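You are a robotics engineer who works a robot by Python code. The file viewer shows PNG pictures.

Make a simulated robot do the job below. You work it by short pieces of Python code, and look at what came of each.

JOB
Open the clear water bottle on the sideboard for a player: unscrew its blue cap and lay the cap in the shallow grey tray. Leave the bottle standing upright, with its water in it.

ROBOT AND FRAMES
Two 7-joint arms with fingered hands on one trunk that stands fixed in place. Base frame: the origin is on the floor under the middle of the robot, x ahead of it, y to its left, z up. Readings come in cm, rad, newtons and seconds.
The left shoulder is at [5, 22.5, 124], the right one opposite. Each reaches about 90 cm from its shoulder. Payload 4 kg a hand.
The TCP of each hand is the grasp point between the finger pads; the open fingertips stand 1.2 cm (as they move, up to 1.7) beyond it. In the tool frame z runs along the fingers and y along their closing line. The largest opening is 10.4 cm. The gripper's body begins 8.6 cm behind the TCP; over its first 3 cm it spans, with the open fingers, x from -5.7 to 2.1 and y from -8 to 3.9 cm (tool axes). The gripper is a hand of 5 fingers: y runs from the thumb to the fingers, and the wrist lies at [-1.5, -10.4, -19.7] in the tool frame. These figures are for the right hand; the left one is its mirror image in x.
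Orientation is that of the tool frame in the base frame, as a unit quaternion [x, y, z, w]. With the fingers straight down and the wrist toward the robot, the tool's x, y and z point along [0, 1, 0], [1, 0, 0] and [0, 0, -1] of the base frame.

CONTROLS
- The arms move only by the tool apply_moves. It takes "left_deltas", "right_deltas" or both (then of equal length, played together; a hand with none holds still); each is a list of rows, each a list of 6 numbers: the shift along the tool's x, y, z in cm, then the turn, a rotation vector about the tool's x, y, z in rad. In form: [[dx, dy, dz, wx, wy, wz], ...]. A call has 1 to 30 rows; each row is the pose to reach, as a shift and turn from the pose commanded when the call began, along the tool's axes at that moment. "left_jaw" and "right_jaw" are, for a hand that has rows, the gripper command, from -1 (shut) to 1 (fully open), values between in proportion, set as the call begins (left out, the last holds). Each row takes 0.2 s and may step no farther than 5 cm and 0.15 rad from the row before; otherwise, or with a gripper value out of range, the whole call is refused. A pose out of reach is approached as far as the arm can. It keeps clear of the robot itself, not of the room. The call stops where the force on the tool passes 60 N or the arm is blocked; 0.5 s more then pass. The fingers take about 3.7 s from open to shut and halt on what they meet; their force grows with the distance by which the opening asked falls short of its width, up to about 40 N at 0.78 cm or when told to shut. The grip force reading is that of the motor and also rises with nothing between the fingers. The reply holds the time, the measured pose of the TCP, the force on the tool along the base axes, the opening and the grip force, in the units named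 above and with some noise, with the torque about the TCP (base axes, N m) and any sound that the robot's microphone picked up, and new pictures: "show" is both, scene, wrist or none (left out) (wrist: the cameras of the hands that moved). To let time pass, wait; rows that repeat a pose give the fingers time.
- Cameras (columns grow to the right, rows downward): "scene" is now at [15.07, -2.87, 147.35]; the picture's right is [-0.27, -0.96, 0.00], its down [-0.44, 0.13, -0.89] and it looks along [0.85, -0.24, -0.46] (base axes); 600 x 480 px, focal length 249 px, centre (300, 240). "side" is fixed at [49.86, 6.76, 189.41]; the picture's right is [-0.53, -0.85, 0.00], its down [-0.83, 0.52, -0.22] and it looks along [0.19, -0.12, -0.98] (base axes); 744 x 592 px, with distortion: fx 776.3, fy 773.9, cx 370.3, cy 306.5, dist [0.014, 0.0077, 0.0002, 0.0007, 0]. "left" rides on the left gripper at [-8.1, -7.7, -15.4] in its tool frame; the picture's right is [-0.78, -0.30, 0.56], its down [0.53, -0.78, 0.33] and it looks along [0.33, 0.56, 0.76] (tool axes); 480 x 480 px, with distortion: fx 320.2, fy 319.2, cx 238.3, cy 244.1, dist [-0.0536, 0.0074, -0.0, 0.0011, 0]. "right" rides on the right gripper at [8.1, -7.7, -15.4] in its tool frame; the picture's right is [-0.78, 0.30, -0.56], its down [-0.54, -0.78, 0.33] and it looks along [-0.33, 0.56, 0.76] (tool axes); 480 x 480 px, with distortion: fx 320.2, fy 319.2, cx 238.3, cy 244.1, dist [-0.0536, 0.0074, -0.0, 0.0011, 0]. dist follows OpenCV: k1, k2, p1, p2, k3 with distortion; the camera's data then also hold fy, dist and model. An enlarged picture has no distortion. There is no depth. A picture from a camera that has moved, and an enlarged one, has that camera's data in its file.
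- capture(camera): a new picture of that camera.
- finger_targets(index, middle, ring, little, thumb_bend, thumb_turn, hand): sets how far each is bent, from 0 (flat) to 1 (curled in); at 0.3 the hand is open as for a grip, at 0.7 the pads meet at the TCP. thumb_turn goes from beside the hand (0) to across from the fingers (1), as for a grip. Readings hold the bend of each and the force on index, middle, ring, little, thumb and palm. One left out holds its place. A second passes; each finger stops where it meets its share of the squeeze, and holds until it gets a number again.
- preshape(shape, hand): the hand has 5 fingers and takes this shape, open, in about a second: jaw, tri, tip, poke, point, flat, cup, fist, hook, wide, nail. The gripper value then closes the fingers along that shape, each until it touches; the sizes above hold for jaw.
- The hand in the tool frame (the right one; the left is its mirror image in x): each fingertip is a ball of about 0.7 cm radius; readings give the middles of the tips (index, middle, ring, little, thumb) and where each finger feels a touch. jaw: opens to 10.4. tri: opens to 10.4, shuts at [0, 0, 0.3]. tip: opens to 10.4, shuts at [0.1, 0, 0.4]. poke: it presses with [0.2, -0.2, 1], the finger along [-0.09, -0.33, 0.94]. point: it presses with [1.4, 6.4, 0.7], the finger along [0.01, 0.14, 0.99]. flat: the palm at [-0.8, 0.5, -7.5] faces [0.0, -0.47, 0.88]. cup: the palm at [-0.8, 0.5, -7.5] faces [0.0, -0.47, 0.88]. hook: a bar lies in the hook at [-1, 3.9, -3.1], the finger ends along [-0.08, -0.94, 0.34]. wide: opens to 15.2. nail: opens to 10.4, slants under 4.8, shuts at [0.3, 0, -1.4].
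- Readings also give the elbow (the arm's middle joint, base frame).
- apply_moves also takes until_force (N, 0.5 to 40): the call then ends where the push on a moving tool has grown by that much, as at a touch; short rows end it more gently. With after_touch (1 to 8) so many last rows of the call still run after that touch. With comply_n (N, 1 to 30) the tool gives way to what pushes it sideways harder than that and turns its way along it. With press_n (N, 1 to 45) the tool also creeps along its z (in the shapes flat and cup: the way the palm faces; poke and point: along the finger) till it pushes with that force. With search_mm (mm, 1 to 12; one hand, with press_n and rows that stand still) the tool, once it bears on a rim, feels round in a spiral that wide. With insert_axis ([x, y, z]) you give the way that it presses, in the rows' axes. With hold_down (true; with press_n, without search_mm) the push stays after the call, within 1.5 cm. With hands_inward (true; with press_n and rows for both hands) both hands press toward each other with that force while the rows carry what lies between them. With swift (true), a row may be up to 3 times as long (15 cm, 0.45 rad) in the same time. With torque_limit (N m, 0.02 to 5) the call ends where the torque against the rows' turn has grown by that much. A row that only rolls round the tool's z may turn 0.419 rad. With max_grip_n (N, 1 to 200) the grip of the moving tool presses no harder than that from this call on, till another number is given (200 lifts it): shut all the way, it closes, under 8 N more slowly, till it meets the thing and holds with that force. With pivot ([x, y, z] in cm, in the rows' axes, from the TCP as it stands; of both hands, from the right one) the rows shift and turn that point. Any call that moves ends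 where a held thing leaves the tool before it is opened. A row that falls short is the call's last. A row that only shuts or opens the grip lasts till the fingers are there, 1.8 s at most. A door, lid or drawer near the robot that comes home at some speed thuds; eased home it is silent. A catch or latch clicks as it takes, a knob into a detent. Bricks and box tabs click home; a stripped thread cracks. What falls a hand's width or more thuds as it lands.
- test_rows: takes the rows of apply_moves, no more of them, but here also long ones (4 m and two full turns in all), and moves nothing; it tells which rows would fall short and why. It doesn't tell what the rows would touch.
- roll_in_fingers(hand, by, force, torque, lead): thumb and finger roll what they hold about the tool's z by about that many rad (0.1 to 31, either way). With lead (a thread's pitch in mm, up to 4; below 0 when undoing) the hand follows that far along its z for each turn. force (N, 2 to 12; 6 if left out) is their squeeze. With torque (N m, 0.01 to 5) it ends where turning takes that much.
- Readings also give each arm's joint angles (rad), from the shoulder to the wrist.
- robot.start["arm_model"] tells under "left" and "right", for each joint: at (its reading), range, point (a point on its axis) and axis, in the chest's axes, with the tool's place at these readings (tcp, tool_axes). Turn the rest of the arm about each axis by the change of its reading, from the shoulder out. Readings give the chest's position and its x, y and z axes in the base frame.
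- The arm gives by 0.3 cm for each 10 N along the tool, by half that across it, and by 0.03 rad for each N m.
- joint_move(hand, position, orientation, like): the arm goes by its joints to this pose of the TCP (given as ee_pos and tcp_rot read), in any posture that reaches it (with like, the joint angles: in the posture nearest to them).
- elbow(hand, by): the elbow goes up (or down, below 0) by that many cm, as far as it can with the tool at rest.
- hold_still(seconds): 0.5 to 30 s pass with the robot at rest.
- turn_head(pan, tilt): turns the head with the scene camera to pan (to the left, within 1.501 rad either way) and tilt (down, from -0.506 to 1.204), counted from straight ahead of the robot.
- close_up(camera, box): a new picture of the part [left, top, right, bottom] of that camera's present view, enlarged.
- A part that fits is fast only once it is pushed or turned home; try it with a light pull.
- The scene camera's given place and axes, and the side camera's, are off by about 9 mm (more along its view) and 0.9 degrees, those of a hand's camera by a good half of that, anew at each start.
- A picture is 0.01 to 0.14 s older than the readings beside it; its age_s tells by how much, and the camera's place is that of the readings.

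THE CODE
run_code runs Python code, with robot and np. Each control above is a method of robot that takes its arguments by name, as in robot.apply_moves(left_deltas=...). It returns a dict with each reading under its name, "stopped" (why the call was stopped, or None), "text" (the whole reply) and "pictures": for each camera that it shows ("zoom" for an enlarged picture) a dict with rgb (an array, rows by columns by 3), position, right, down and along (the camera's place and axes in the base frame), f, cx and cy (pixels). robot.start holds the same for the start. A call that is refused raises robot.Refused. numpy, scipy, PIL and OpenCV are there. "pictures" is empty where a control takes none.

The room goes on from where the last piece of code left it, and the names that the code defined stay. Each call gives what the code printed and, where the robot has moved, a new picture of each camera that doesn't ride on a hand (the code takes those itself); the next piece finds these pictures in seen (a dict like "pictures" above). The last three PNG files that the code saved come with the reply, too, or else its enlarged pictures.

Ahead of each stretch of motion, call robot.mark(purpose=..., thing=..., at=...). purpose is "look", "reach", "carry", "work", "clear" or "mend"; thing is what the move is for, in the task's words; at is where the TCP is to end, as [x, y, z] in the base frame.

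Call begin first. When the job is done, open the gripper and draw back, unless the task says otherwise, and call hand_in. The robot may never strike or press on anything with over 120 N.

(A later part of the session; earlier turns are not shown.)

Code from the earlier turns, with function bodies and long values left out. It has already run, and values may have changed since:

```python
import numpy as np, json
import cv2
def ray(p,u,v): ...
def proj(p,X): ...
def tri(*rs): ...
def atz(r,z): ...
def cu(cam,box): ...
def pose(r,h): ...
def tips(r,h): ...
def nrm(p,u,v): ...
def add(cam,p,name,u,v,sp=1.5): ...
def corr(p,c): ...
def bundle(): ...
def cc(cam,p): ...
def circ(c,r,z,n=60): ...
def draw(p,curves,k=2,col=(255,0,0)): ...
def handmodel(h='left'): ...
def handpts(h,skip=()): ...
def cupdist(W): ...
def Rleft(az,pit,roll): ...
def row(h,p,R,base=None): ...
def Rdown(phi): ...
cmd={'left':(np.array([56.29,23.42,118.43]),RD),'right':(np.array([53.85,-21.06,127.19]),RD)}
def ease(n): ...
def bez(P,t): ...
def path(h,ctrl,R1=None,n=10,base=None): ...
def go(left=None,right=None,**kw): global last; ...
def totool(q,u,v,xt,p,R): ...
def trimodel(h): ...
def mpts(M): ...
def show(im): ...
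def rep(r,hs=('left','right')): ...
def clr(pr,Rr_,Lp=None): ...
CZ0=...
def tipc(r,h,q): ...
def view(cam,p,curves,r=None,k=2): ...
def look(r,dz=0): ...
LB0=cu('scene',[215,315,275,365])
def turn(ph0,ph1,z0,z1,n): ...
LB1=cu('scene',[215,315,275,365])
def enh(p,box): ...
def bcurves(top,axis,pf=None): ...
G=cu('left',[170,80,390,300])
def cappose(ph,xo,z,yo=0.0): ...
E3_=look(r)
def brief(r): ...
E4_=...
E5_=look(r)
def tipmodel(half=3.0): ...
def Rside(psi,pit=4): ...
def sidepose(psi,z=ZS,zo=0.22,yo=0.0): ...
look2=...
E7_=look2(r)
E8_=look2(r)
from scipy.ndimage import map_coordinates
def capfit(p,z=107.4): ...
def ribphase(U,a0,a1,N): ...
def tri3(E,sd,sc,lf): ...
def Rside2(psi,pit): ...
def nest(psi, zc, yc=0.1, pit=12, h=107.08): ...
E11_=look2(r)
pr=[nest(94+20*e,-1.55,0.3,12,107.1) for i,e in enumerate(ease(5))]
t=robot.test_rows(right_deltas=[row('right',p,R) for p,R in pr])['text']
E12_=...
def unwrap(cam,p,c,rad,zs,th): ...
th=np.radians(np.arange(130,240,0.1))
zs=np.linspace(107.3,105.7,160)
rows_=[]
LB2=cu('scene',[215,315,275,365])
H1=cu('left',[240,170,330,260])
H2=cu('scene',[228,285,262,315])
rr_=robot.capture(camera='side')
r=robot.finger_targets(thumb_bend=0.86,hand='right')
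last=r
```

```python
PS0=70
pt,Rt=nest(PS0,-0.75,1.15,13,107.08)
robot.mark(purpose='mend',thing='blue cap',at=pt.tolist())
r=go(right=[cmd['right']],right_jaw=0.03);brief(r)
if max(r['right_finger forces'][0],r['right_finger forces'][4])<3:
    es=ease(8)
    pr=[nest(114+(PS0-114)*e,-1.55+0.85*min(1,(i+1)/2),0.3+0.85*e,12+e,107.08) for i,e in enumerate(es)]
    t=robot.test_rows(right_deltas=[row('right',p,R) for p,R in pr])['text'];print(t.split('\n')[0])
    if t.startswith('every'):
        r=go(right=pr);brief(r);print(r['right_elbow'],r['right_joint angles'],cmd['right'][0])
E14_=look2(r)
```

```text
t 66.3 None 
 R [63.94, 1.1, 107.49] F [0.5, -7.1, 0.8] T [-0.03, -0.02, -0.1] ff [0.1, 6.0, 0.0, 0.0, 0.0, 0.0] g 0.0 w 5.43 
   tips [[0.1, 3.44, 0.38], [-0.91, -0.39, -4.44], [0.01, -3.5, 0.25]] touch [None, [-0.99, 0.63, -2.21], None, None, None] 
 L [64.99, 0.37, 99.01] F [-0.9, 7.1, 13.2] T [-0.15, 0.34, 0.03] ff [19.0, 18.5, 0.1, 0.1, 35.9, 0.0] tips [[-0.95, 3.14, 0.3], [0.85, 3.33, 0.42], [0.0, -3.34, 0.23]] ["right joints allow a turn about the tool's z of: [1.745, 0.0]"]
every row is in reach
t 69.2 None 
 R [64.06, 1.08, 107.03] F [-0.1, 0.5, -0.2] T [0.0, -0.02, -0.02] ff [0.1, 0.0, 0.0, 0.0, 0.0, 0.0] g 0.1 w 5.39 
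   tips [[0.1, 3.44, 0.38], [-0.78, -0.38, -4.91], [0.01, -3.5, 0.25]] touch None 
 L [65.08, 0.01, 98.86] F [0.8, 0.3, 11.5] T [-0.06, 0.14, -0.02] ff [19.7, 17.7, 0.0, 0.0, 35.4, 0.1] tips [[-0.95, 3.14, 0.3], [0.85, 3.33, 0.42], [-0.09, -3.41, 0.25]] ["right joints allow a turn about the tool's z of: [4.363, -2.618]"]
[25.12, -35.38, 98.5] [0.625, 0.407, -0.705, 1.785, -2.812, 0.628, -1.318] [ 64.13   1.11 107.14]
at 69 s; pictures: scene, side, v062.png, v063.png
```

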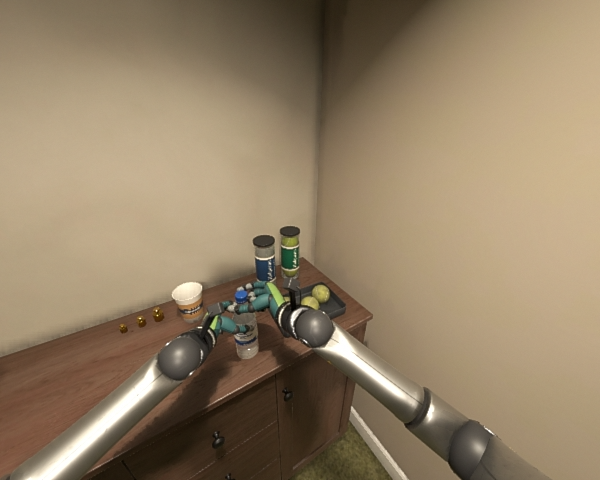

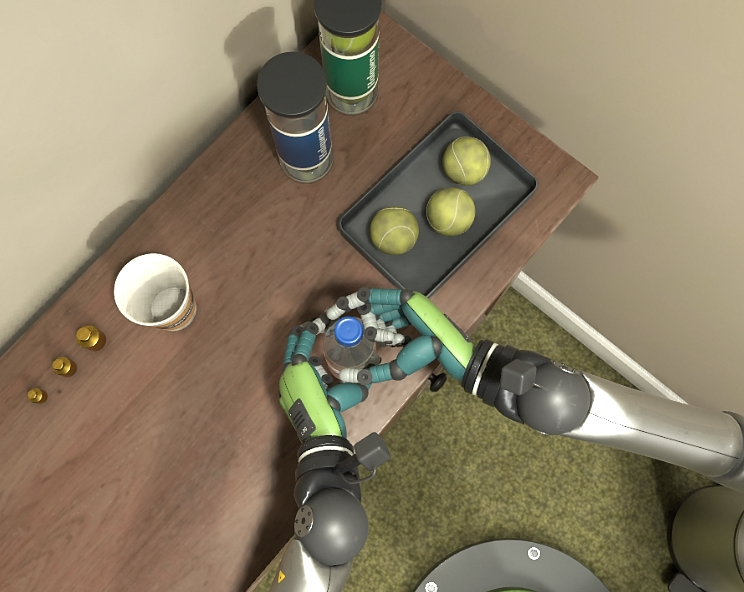

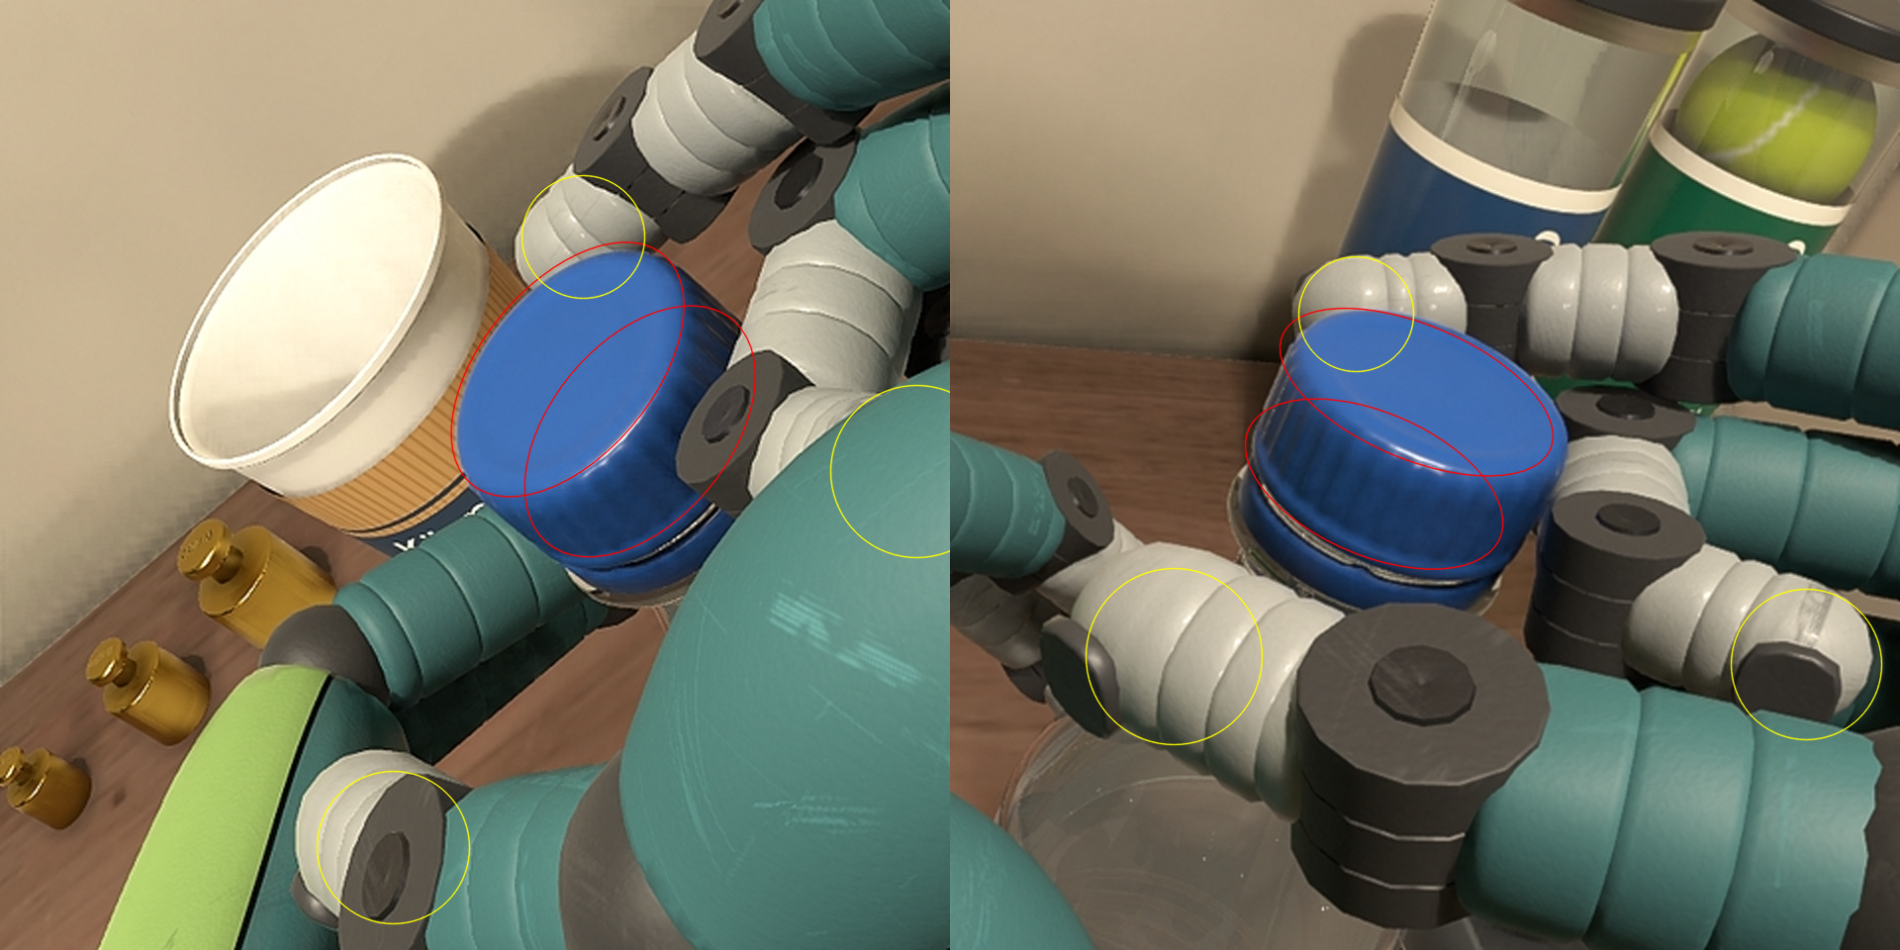

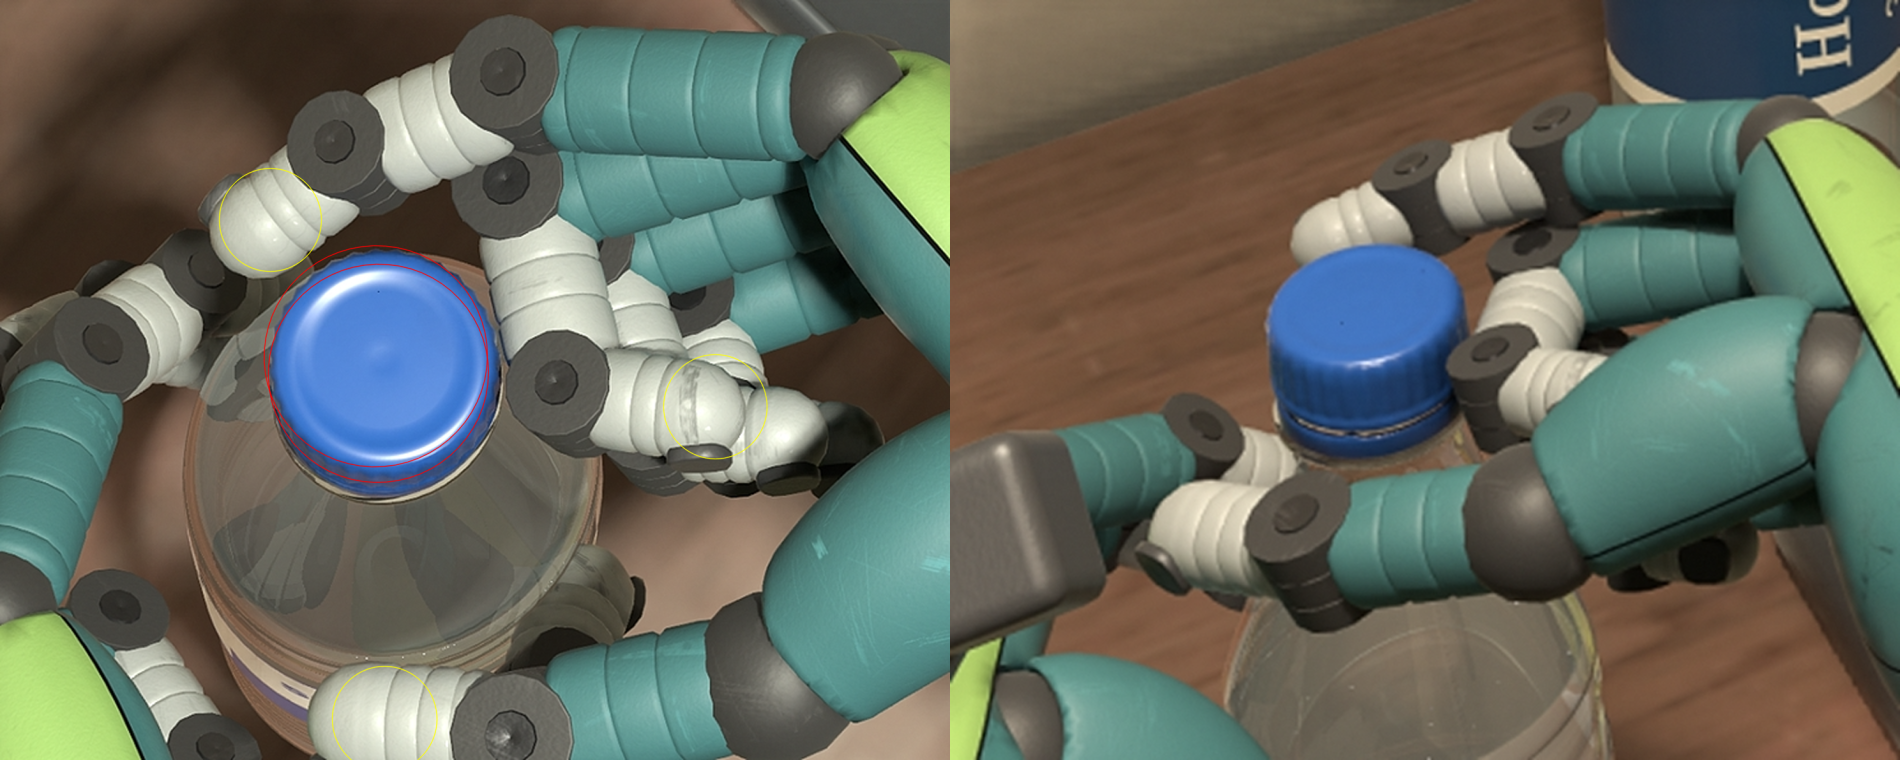

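```python
pr=[nest(PS0,-0.7-0.45*e,1.15,13,107.06) for e in np.linspace(0,1,10)]
r=go(right=pr,right_jaw=-1,max_grip_n=200);brief(r);print(r['right_bend'],cmd['right'][0])
E15_=look2(r)
```

```text
t 73.9 None 
 R [64.37, 1.64, 106.95] F [0.7, -0.2, -0.6] T [-0.08, -0.05, 0.13] ff [28.9, 13.2, 0.1, 0.0, 36.7, 0.0] g 40.0 w 2.02 
   tips [[0.1, 2.31, 0.29], [-0.77, 0.08, -5.54], [0.17, -0.41, 0.22]] touch [[-0.04, 2.36, -0.29], [-0.92, 1.27, -2.74], None, None, [0.09, -0.19, -0.52]] 
 L [65.11, 0.03, 98.83] F [1.8, 0.0, 10.4] T [0.0, 0.14, -0.12] ff [20.5, 17.6, 0.1, 0.1, 34.5, 0.0] tips [[-1.03, 3.2, 0.36], [0.85, 3.33, 0.42], [-0.09, -3.41, 0.25]] ["right joints allow a turn about the tool's z of: [4.363, -2.618]"]
[0.58, 0.98, 1.0, 1.0, 0.72, 1.0] [ 64.28   1.53 107.12]
at 74 s; pictures: scene, side, v064.png, v065.png
```

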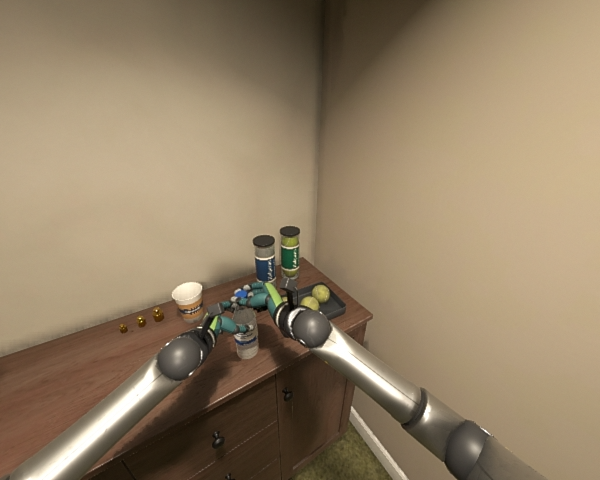

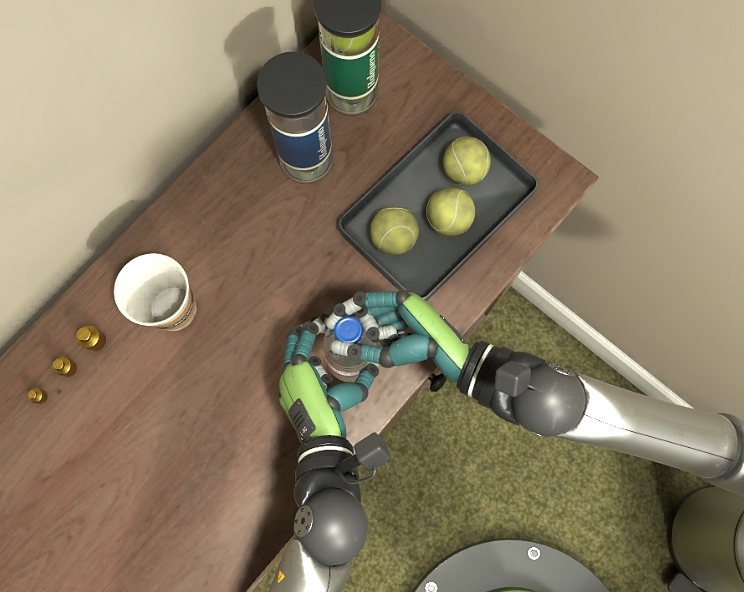

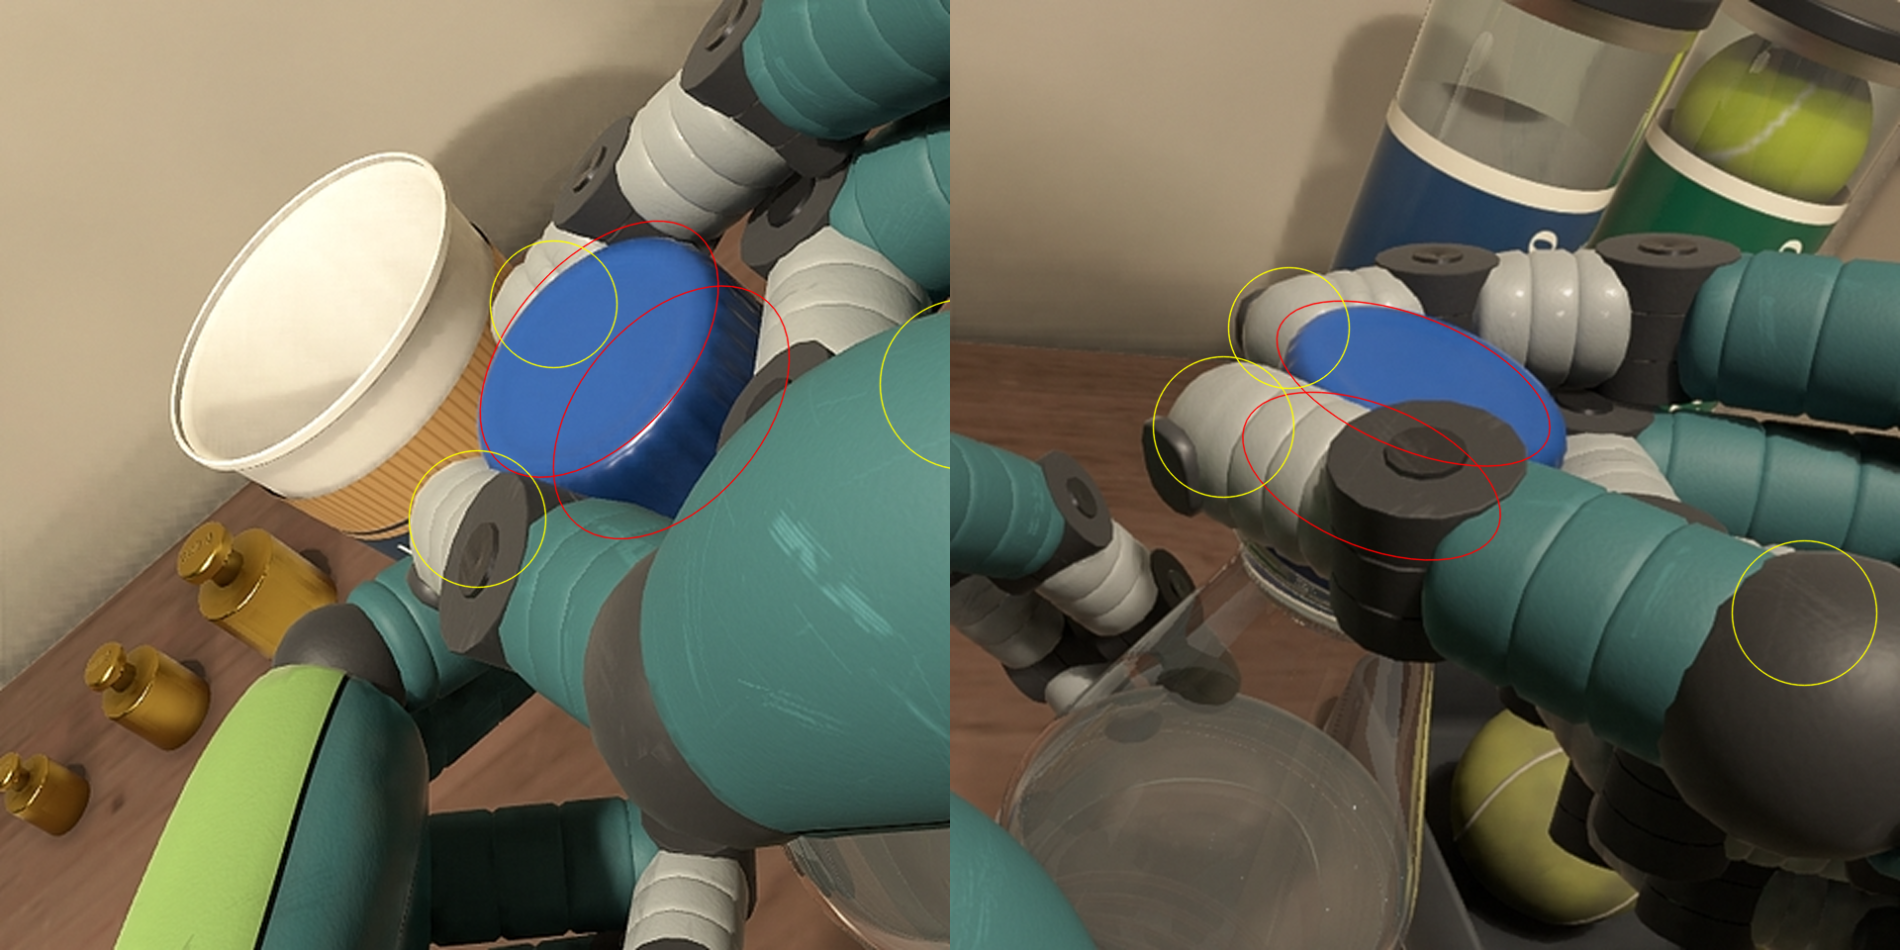

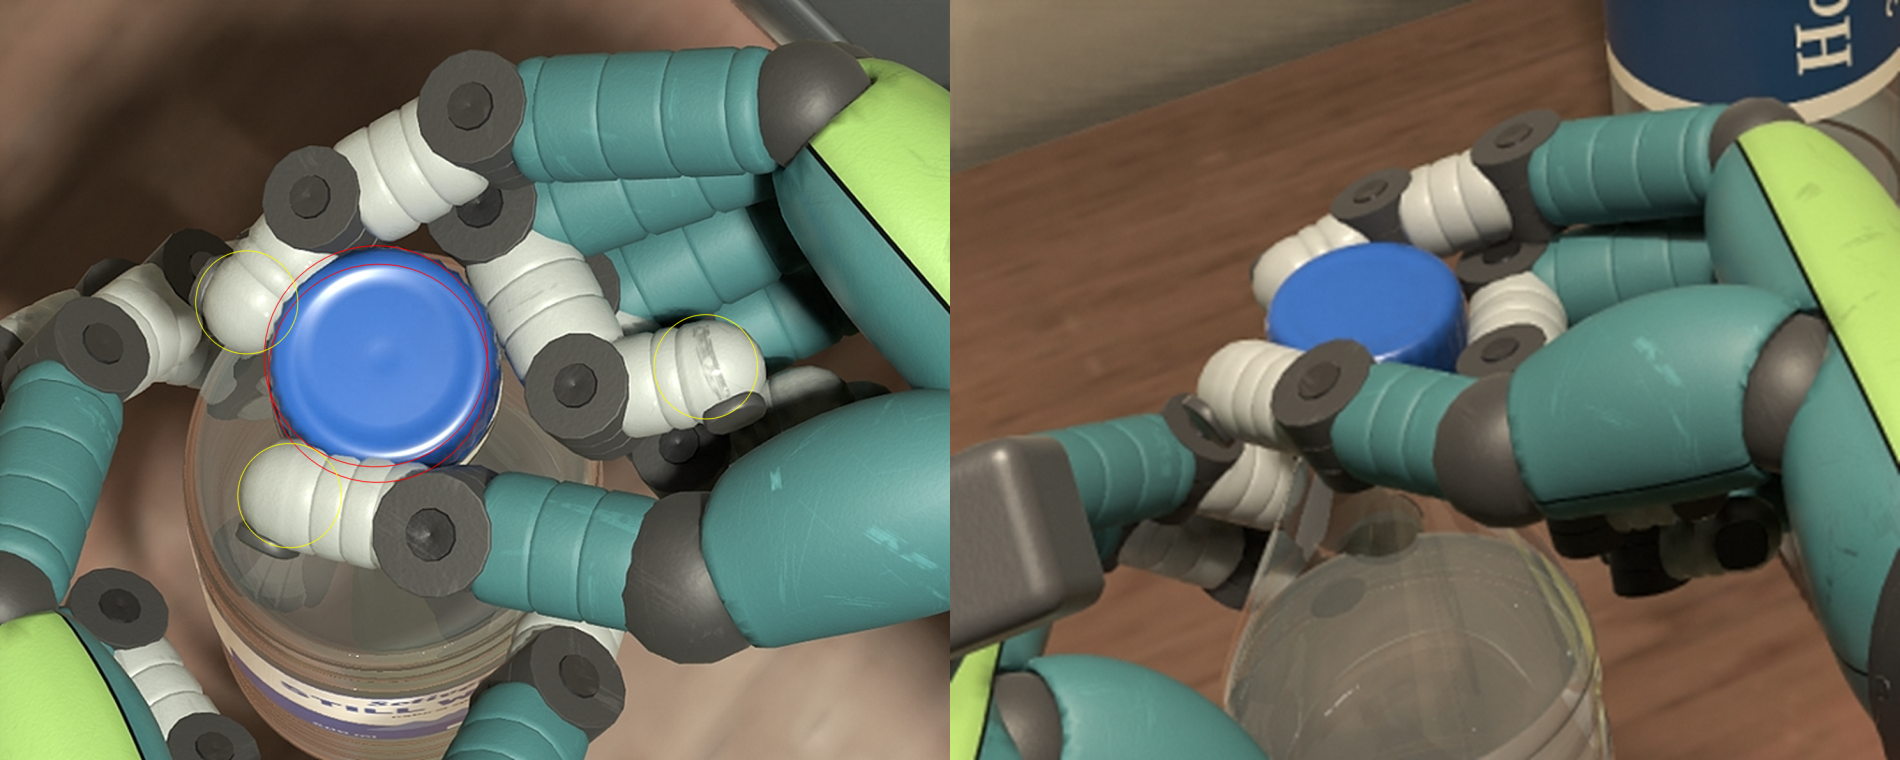

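```python
robot.mark(purpose='work',thing='blue cap',at=nest(112,-1.55,0.9,13)[0].tolist())
pr=[nest(PS0+42*e,-1.15-0.4*min(1,(i+1)/4),1.15-0.25*e,13,107.0) for i,e in enumerate(ease(8))]
t=robot.test_rows(right_deltas=[row('right',p,R) for p,R in pr])['text'];print(t.split('\n')[0])
if t.startswith('every'):
    r=go(right=pr);brief(r);print(r['right_bend'],r['right_elbow'],r['right_joint angles'],cmd['right'][0])
    E16_=look2(r)
    for E in (E14_,E15_,E16_):
        c,U=capfit(E[1]);print(c,[np.round(ribphase(U,a,a+70,32),2).tolist() for a in (20,60,200,240,290)])
    LB3=cu('scene',[215,315,275,365]);show(np.hstack([LB0['rgb'],LB2['rgb'],LB3['rgb']]))
```

```text
every row is in reach
t 76.3 None 
 R [63.65, 1.0, 106.67] F [1.3, -2.7, -0.3] T [-0.16, -0.17, -0.6] ff [27.9, 36.5, 0.0, 0.1, 41.3, 0.0] g 39.5 w 1.97 
   tips [[0.07, 2.16, 0.17], [-0.79, -0.16, -6.06], [0.25, -0.44, 0.24]] touch [[0.07, 2.07, -0.31], [-0.98, 1.79, -2.49], None, None, [0.36, -0.38, -0.68]] 
 L [65.13, 0.04, 98.84] F [-0.3, 2.4, 9.7] T [0.02, -0.23, 0.6] ff [19.0, 19.3, 0.1, 0.0, 38.0, 0.0] tips [[-0.85, 3.24, 0.29], [0.7, 3.18, 0.33], [-0.38, -3.43, 0.3]] ["right joints allow a turn about the tool's z of: [1.92, 0.0]"]
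[0.6, 1.0, 1.0, 1.0, 0.72, 1.0] [32.43, -37.87, 108.42] [1.021, 0.501, -1.021, 1.241, -0.892, 0.728, -2.969] [ 63.58   1.14 107.06]
[ 64.85   0.02 107.4 ] [[0.71, 5.3], [0.74, 5.39], [0.54, -4.11], [0.52, -2.89], [0.4, -3.59]]
[ 64.94  -0.01 107.4 ] [[0.66, -3.94], [0.8, -4.12], [0.69, 5.49], [0.49, -5.06], [0.34, -4.35]]
[ 65.13   0.18 107.4 ] [[0.4, -0.22], [0.67, 0.52], [0.69, -1.94], [0.54, -1.95], [0.33, -1.74]]
at 76 s; pictures: scene, side, v066.png, v067.png, v068.png
```

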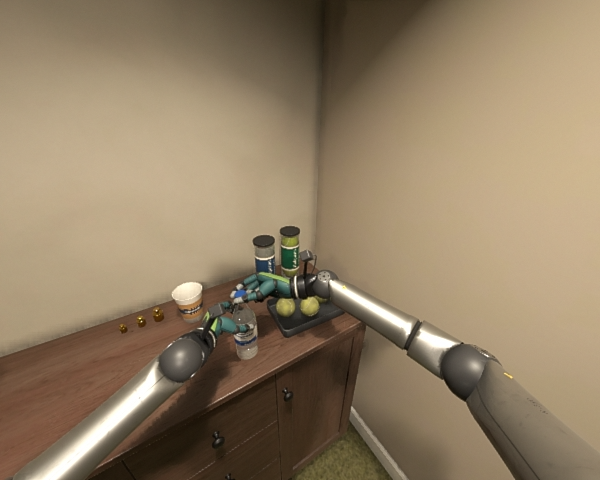

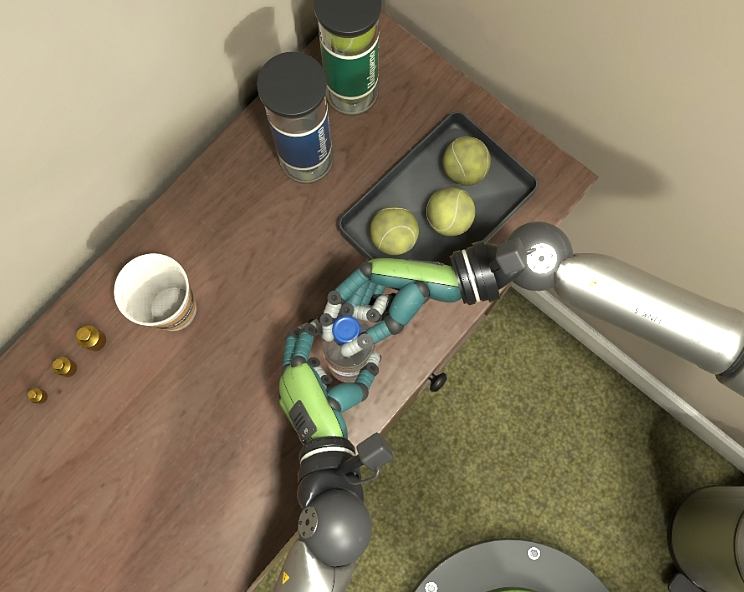

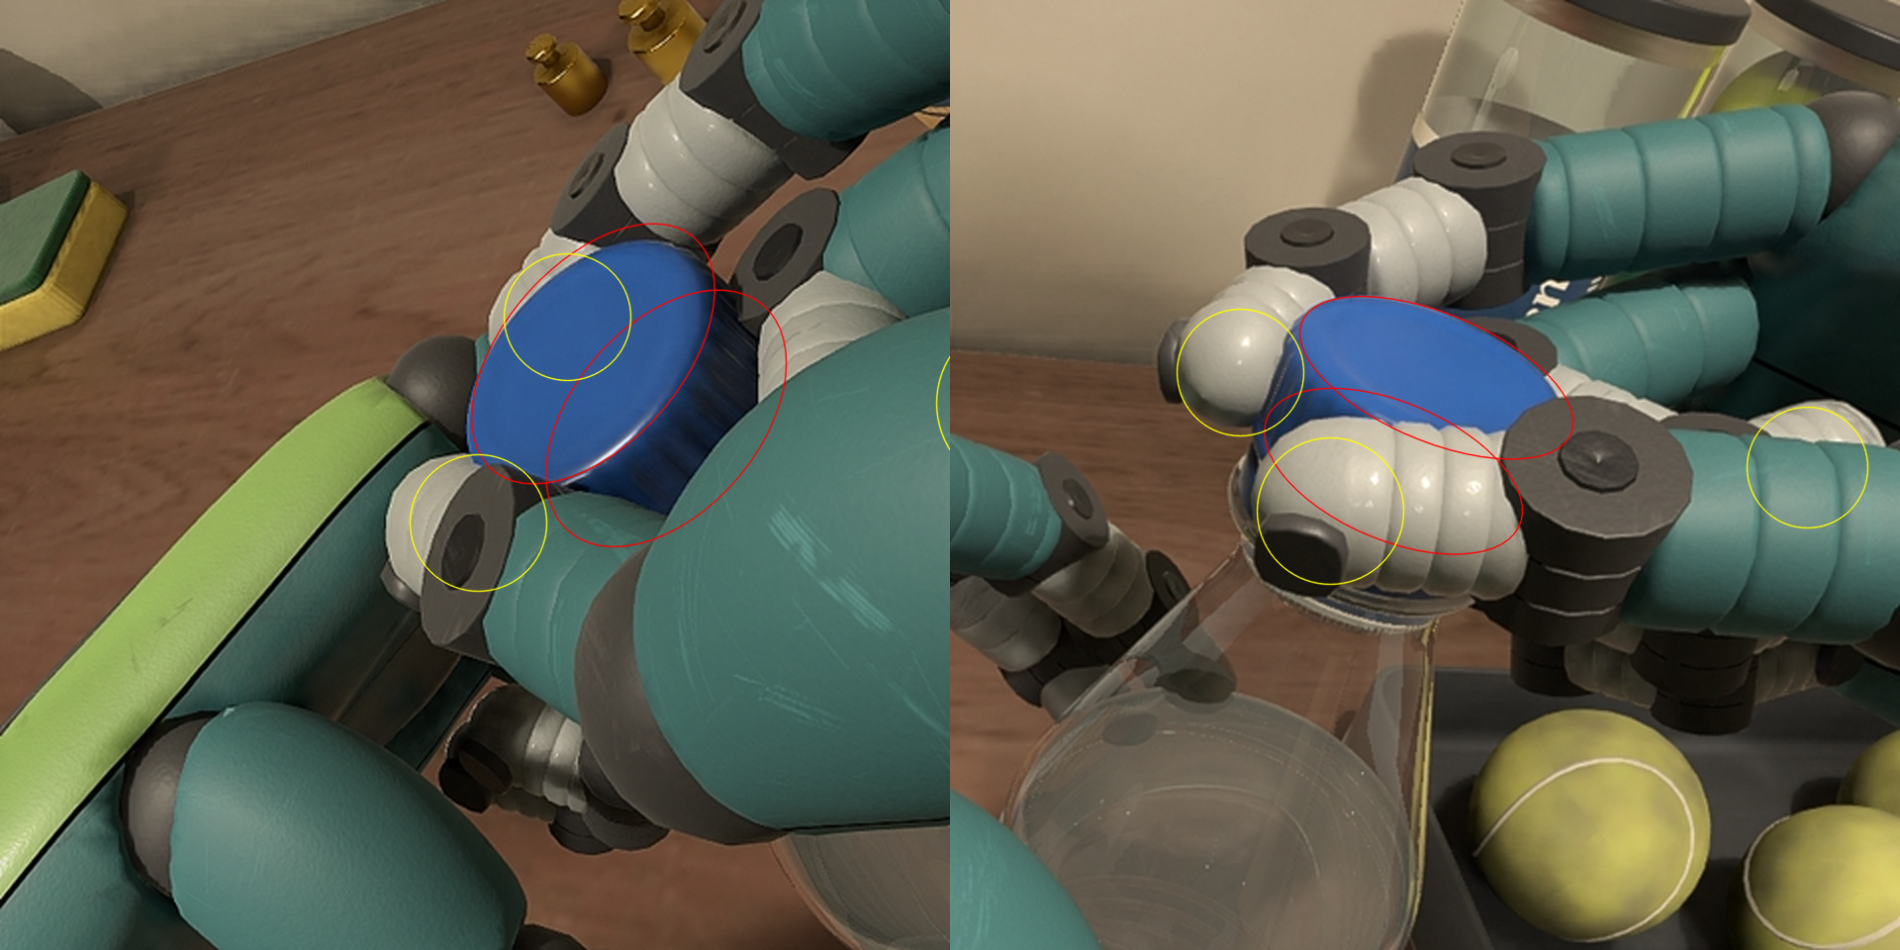

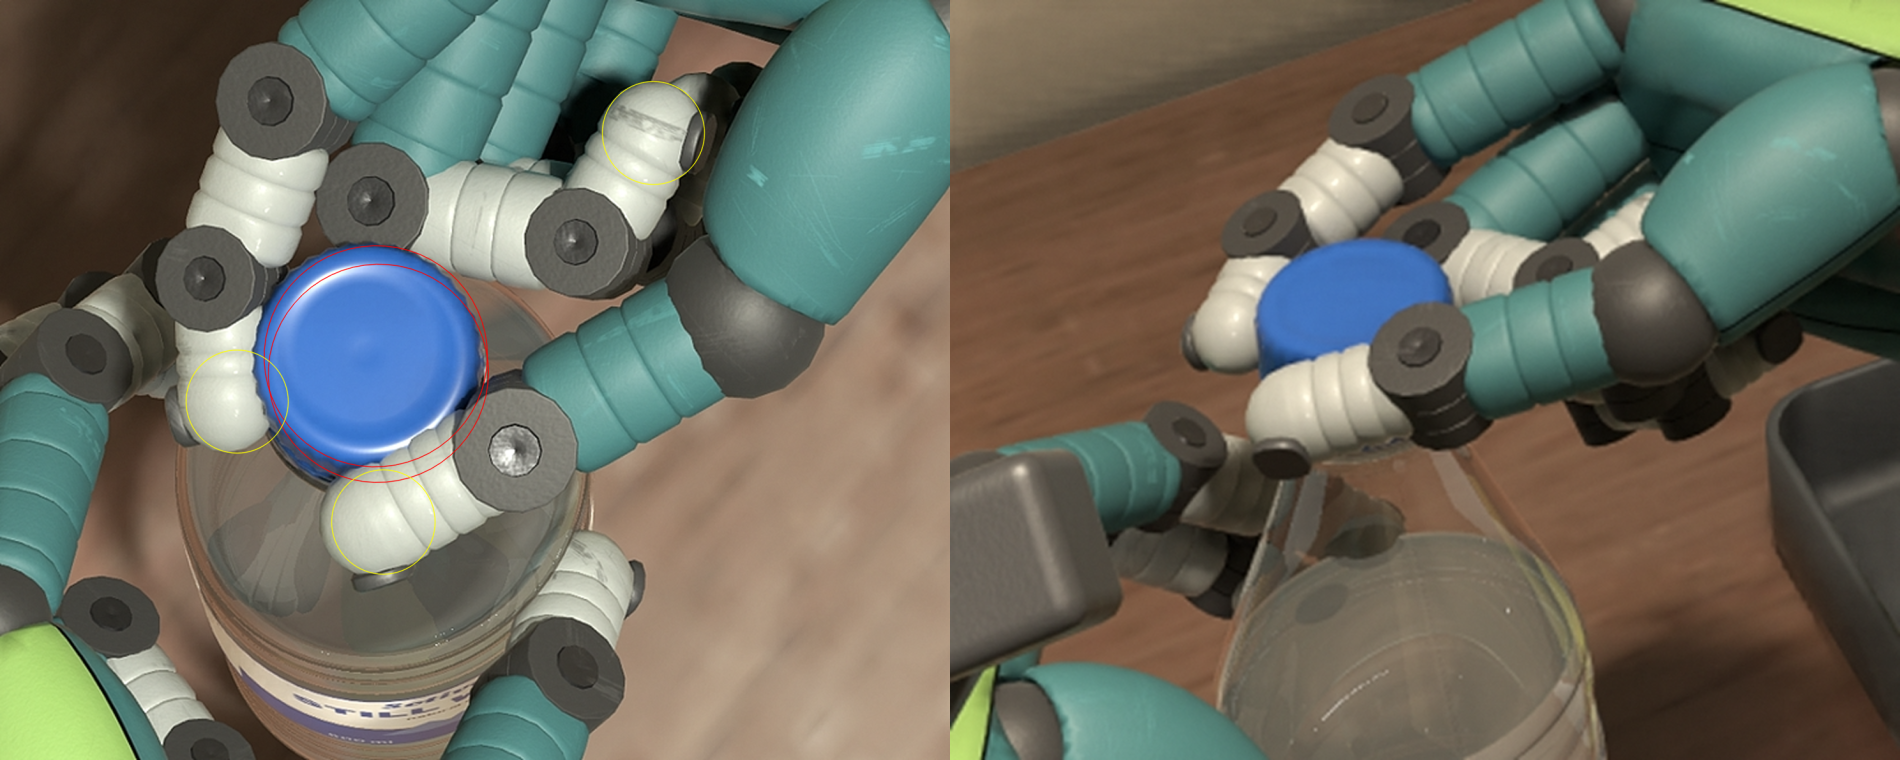

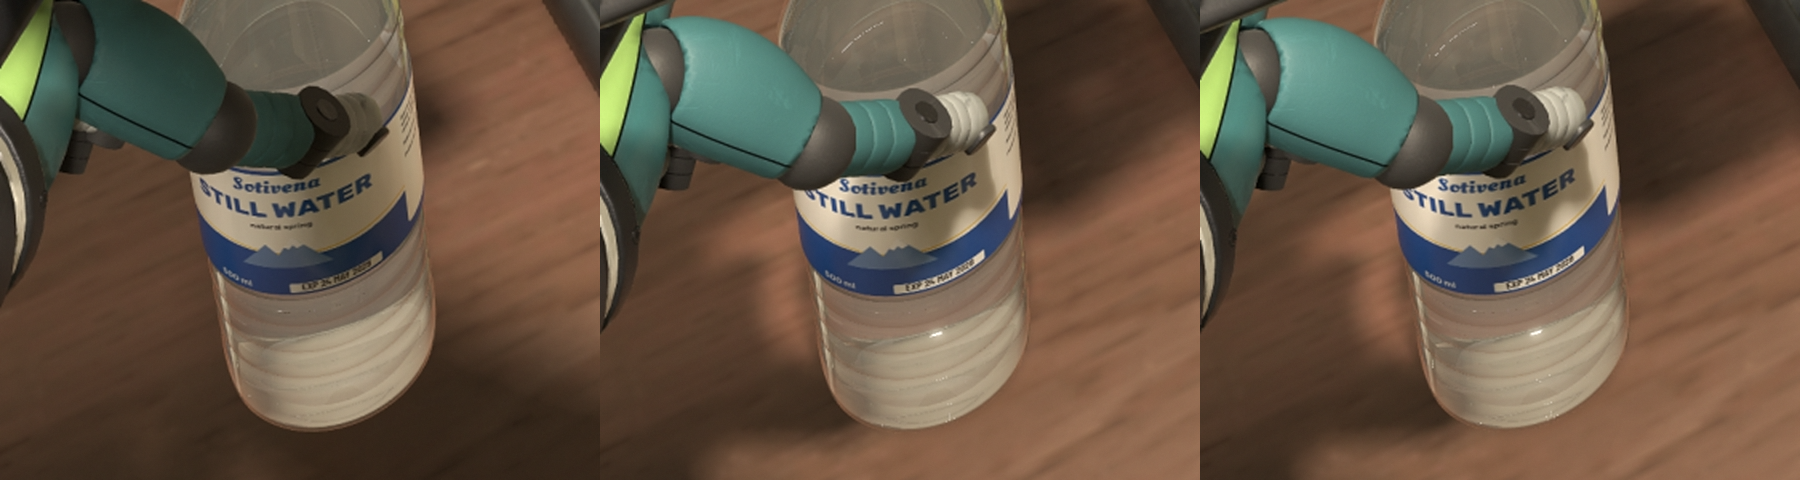

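```python
def topedge(p):
    im=p['rgb'].astype(float);b=(im[...,2]>140)&(im[...,2]-im[...,0]>70)
    sub=np.clip((im[130:190,165:250,2]-100)/80,0,1)*(im[130:190,165:250,2]-im[130:190,165:250,0]>20)
    h=190-sub.sum(0);return h.min(),165+h.argmin()
crops=[]
for n,E in (('E7',E7_),('E8',E8_),('E11',E11_),('E12',E12_),('E16',E16_)):
    im=E[2]['rgb'];tpl=E12_[2]['rgb'][310:328,200:252].astype(np.float32)
    res=cv2.matchTemplate(cv2.resize(im[290:345,180:275].astype(np.float32),None,fx=4,fy=4,interpolation=cv2.INTER_CUBIC),cv2.resize(tpl,None,fx=4,fy=4,interpolation=cv2.INTER_CUBIC),cv2.TM_CCOEFF_NORMED)
    _,mx,_,loc=cv2.minMaxLoc(res);te=topedge(E[2])
    print(n,'top',te,'flange',180+loc[0]/4,290+loc[1]/4,round(mx,2),'diff',290+loc[1]/4-te[0])
    crops.append(cv2.resize(im[135:340,125:325],None,fx=1.9,fy=1.9,interpolation=cv2.INTER_CUBIC))
show(np.hstack(crops))
print(E16_[2]['f']/13)
```

```text
E7 top (np.float64(153.0), np.int64(204)) flange 186.5 304.25 0.55 diff 151.25
E8 top (np.float64(162.65), np.int64(211)) flange 202.25 307.25 0.59 diff 144.6
E11 top (np.float64(158.8875), np.int64(204)) flange 193.75 308.25 0.57 diff 149.3625
E12 top (np.float64(166.5875), np.int64(216)) flange 200.0 310.0 1.0 diff 143.4125
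E16 top (np.float64(151.225), np.int64(208)) flange 195.0 305.25 0.82 diff 154.025
47.83846153846154
at 76 s; pictures: v069.png
```

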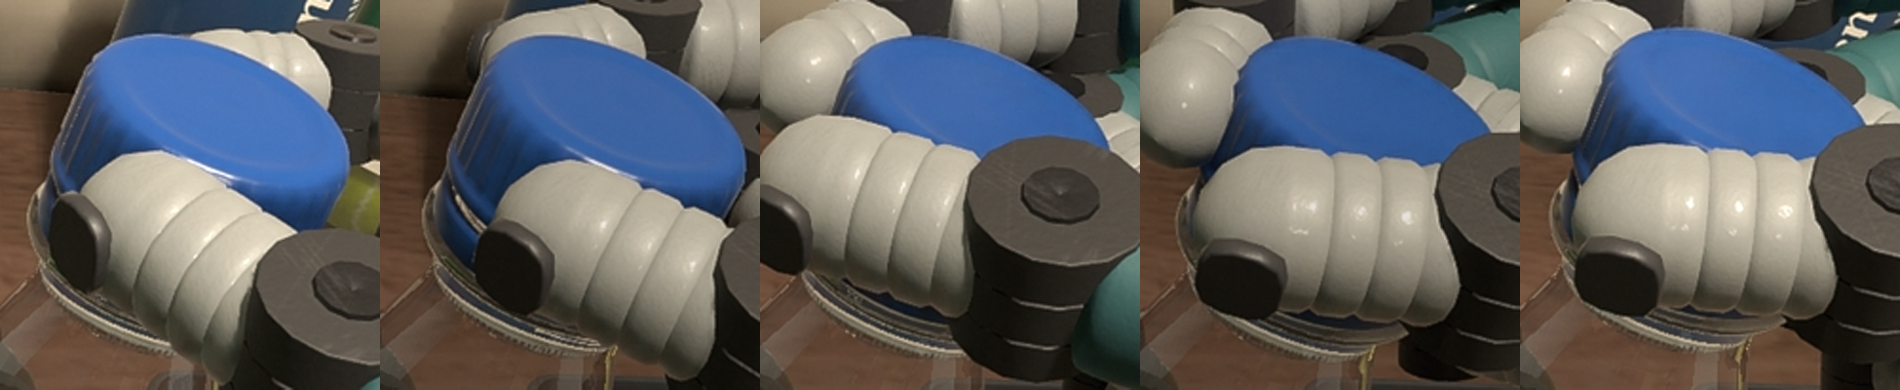

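```python
t=robot.test_rows(right_deltas=[row('right',*nest(ps,-1.45,0.95,13,107.1)) for ps in (114,116,118,121,124,127,130,135)])['text'];print(t.split('\n')[0])
ps=112
if t.startswith('every') or 'row 1' not in t.split('(')[0]:
    for i in range(2):
        pr=[nest(ps+1.8*e,-1.55,0.9,13,107.0) for e in np.arange(1,4)/3];ps+=1.8
        r=go(right=pr);brief(r)
        if -r['right_torque'][2]<0.64: break
```

```text
right hand would fall short: row 7, 8 (row 7: joint 7 at its end (1 is at the shoulder); short by 0.1 cm and 0.087 rad; another posture of the arm reaches the last pose)
t 77.2 None 
 R [63.55, 0.96, 106.75] F [0.3, -3.0, 0.7] T [-0.11, -0.17, -0.31] ff [28.1, 33.2, 0.0, 0.1, 40.5, 0.0] g 40.1 w 1.98 
   tips [[0.07, 2.16, 0.17], [-0.85, -0.13, -6.06], [0.22, -0.43, 0.28]] touch [[0.1, 2.09, -0.3], [-0.9, 1.7, -2.64], None, None, [0.19, -0.43, -0.66]] 
 L [65.05, 0.07, 98.81] F [-0.8, 2.2, 9.7] T [-0.07, 0.05, 0.28] ff [18.7, 20.1, 0.1, 0.0, 38.1, 0.0] tips [[-0.85, 3.24, 0.29], [0.83, 3.28, 0.3], [-0.26, -3.4, 0.3]] ["right joints allow a turn about the tool's z of: [1.92, 0.0]"]
at 77 s; pictures: scene, side
```

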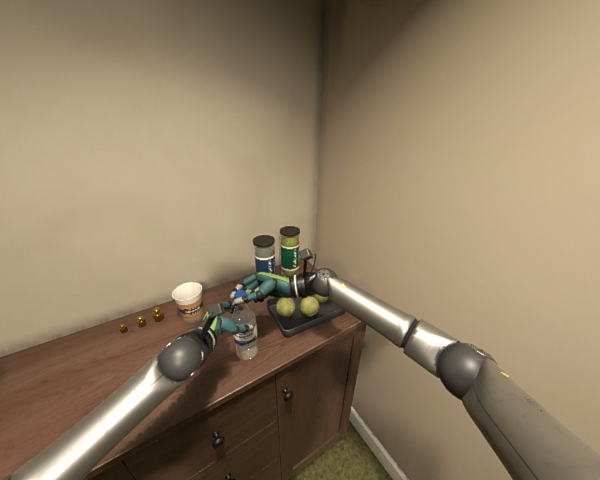

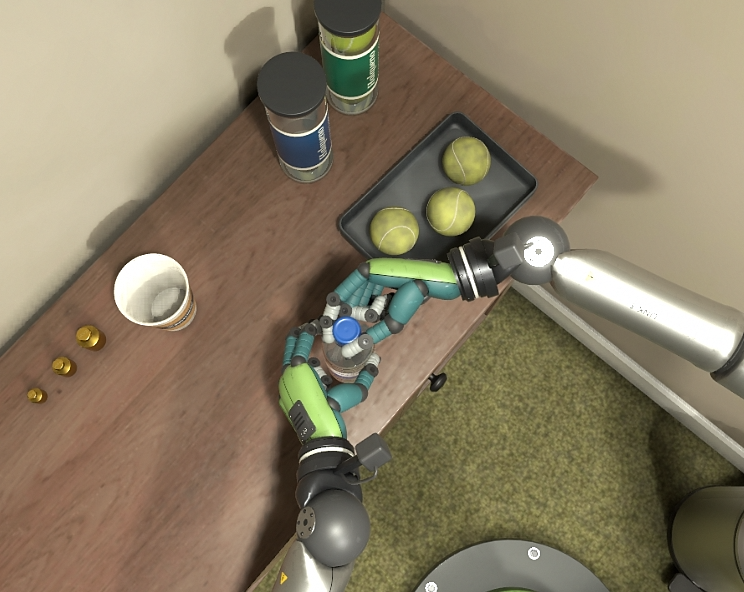

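```python
import inspect
E=look2(last)
```

```text
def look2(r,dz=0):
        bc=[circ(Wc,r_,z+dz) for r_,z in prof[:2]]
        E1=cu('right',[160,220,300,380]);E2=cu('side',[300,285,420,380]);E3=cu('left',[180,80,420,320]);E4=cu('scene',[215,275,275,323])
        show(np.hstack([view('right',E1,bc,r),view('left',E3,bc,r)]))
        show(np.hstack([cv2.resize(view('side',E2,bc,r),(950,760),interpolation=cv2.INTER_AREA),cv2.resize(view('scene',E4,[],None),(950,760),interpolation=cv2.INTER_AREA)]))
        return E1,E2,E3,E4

at 77 s; pictures: v070.png, v071.png
```

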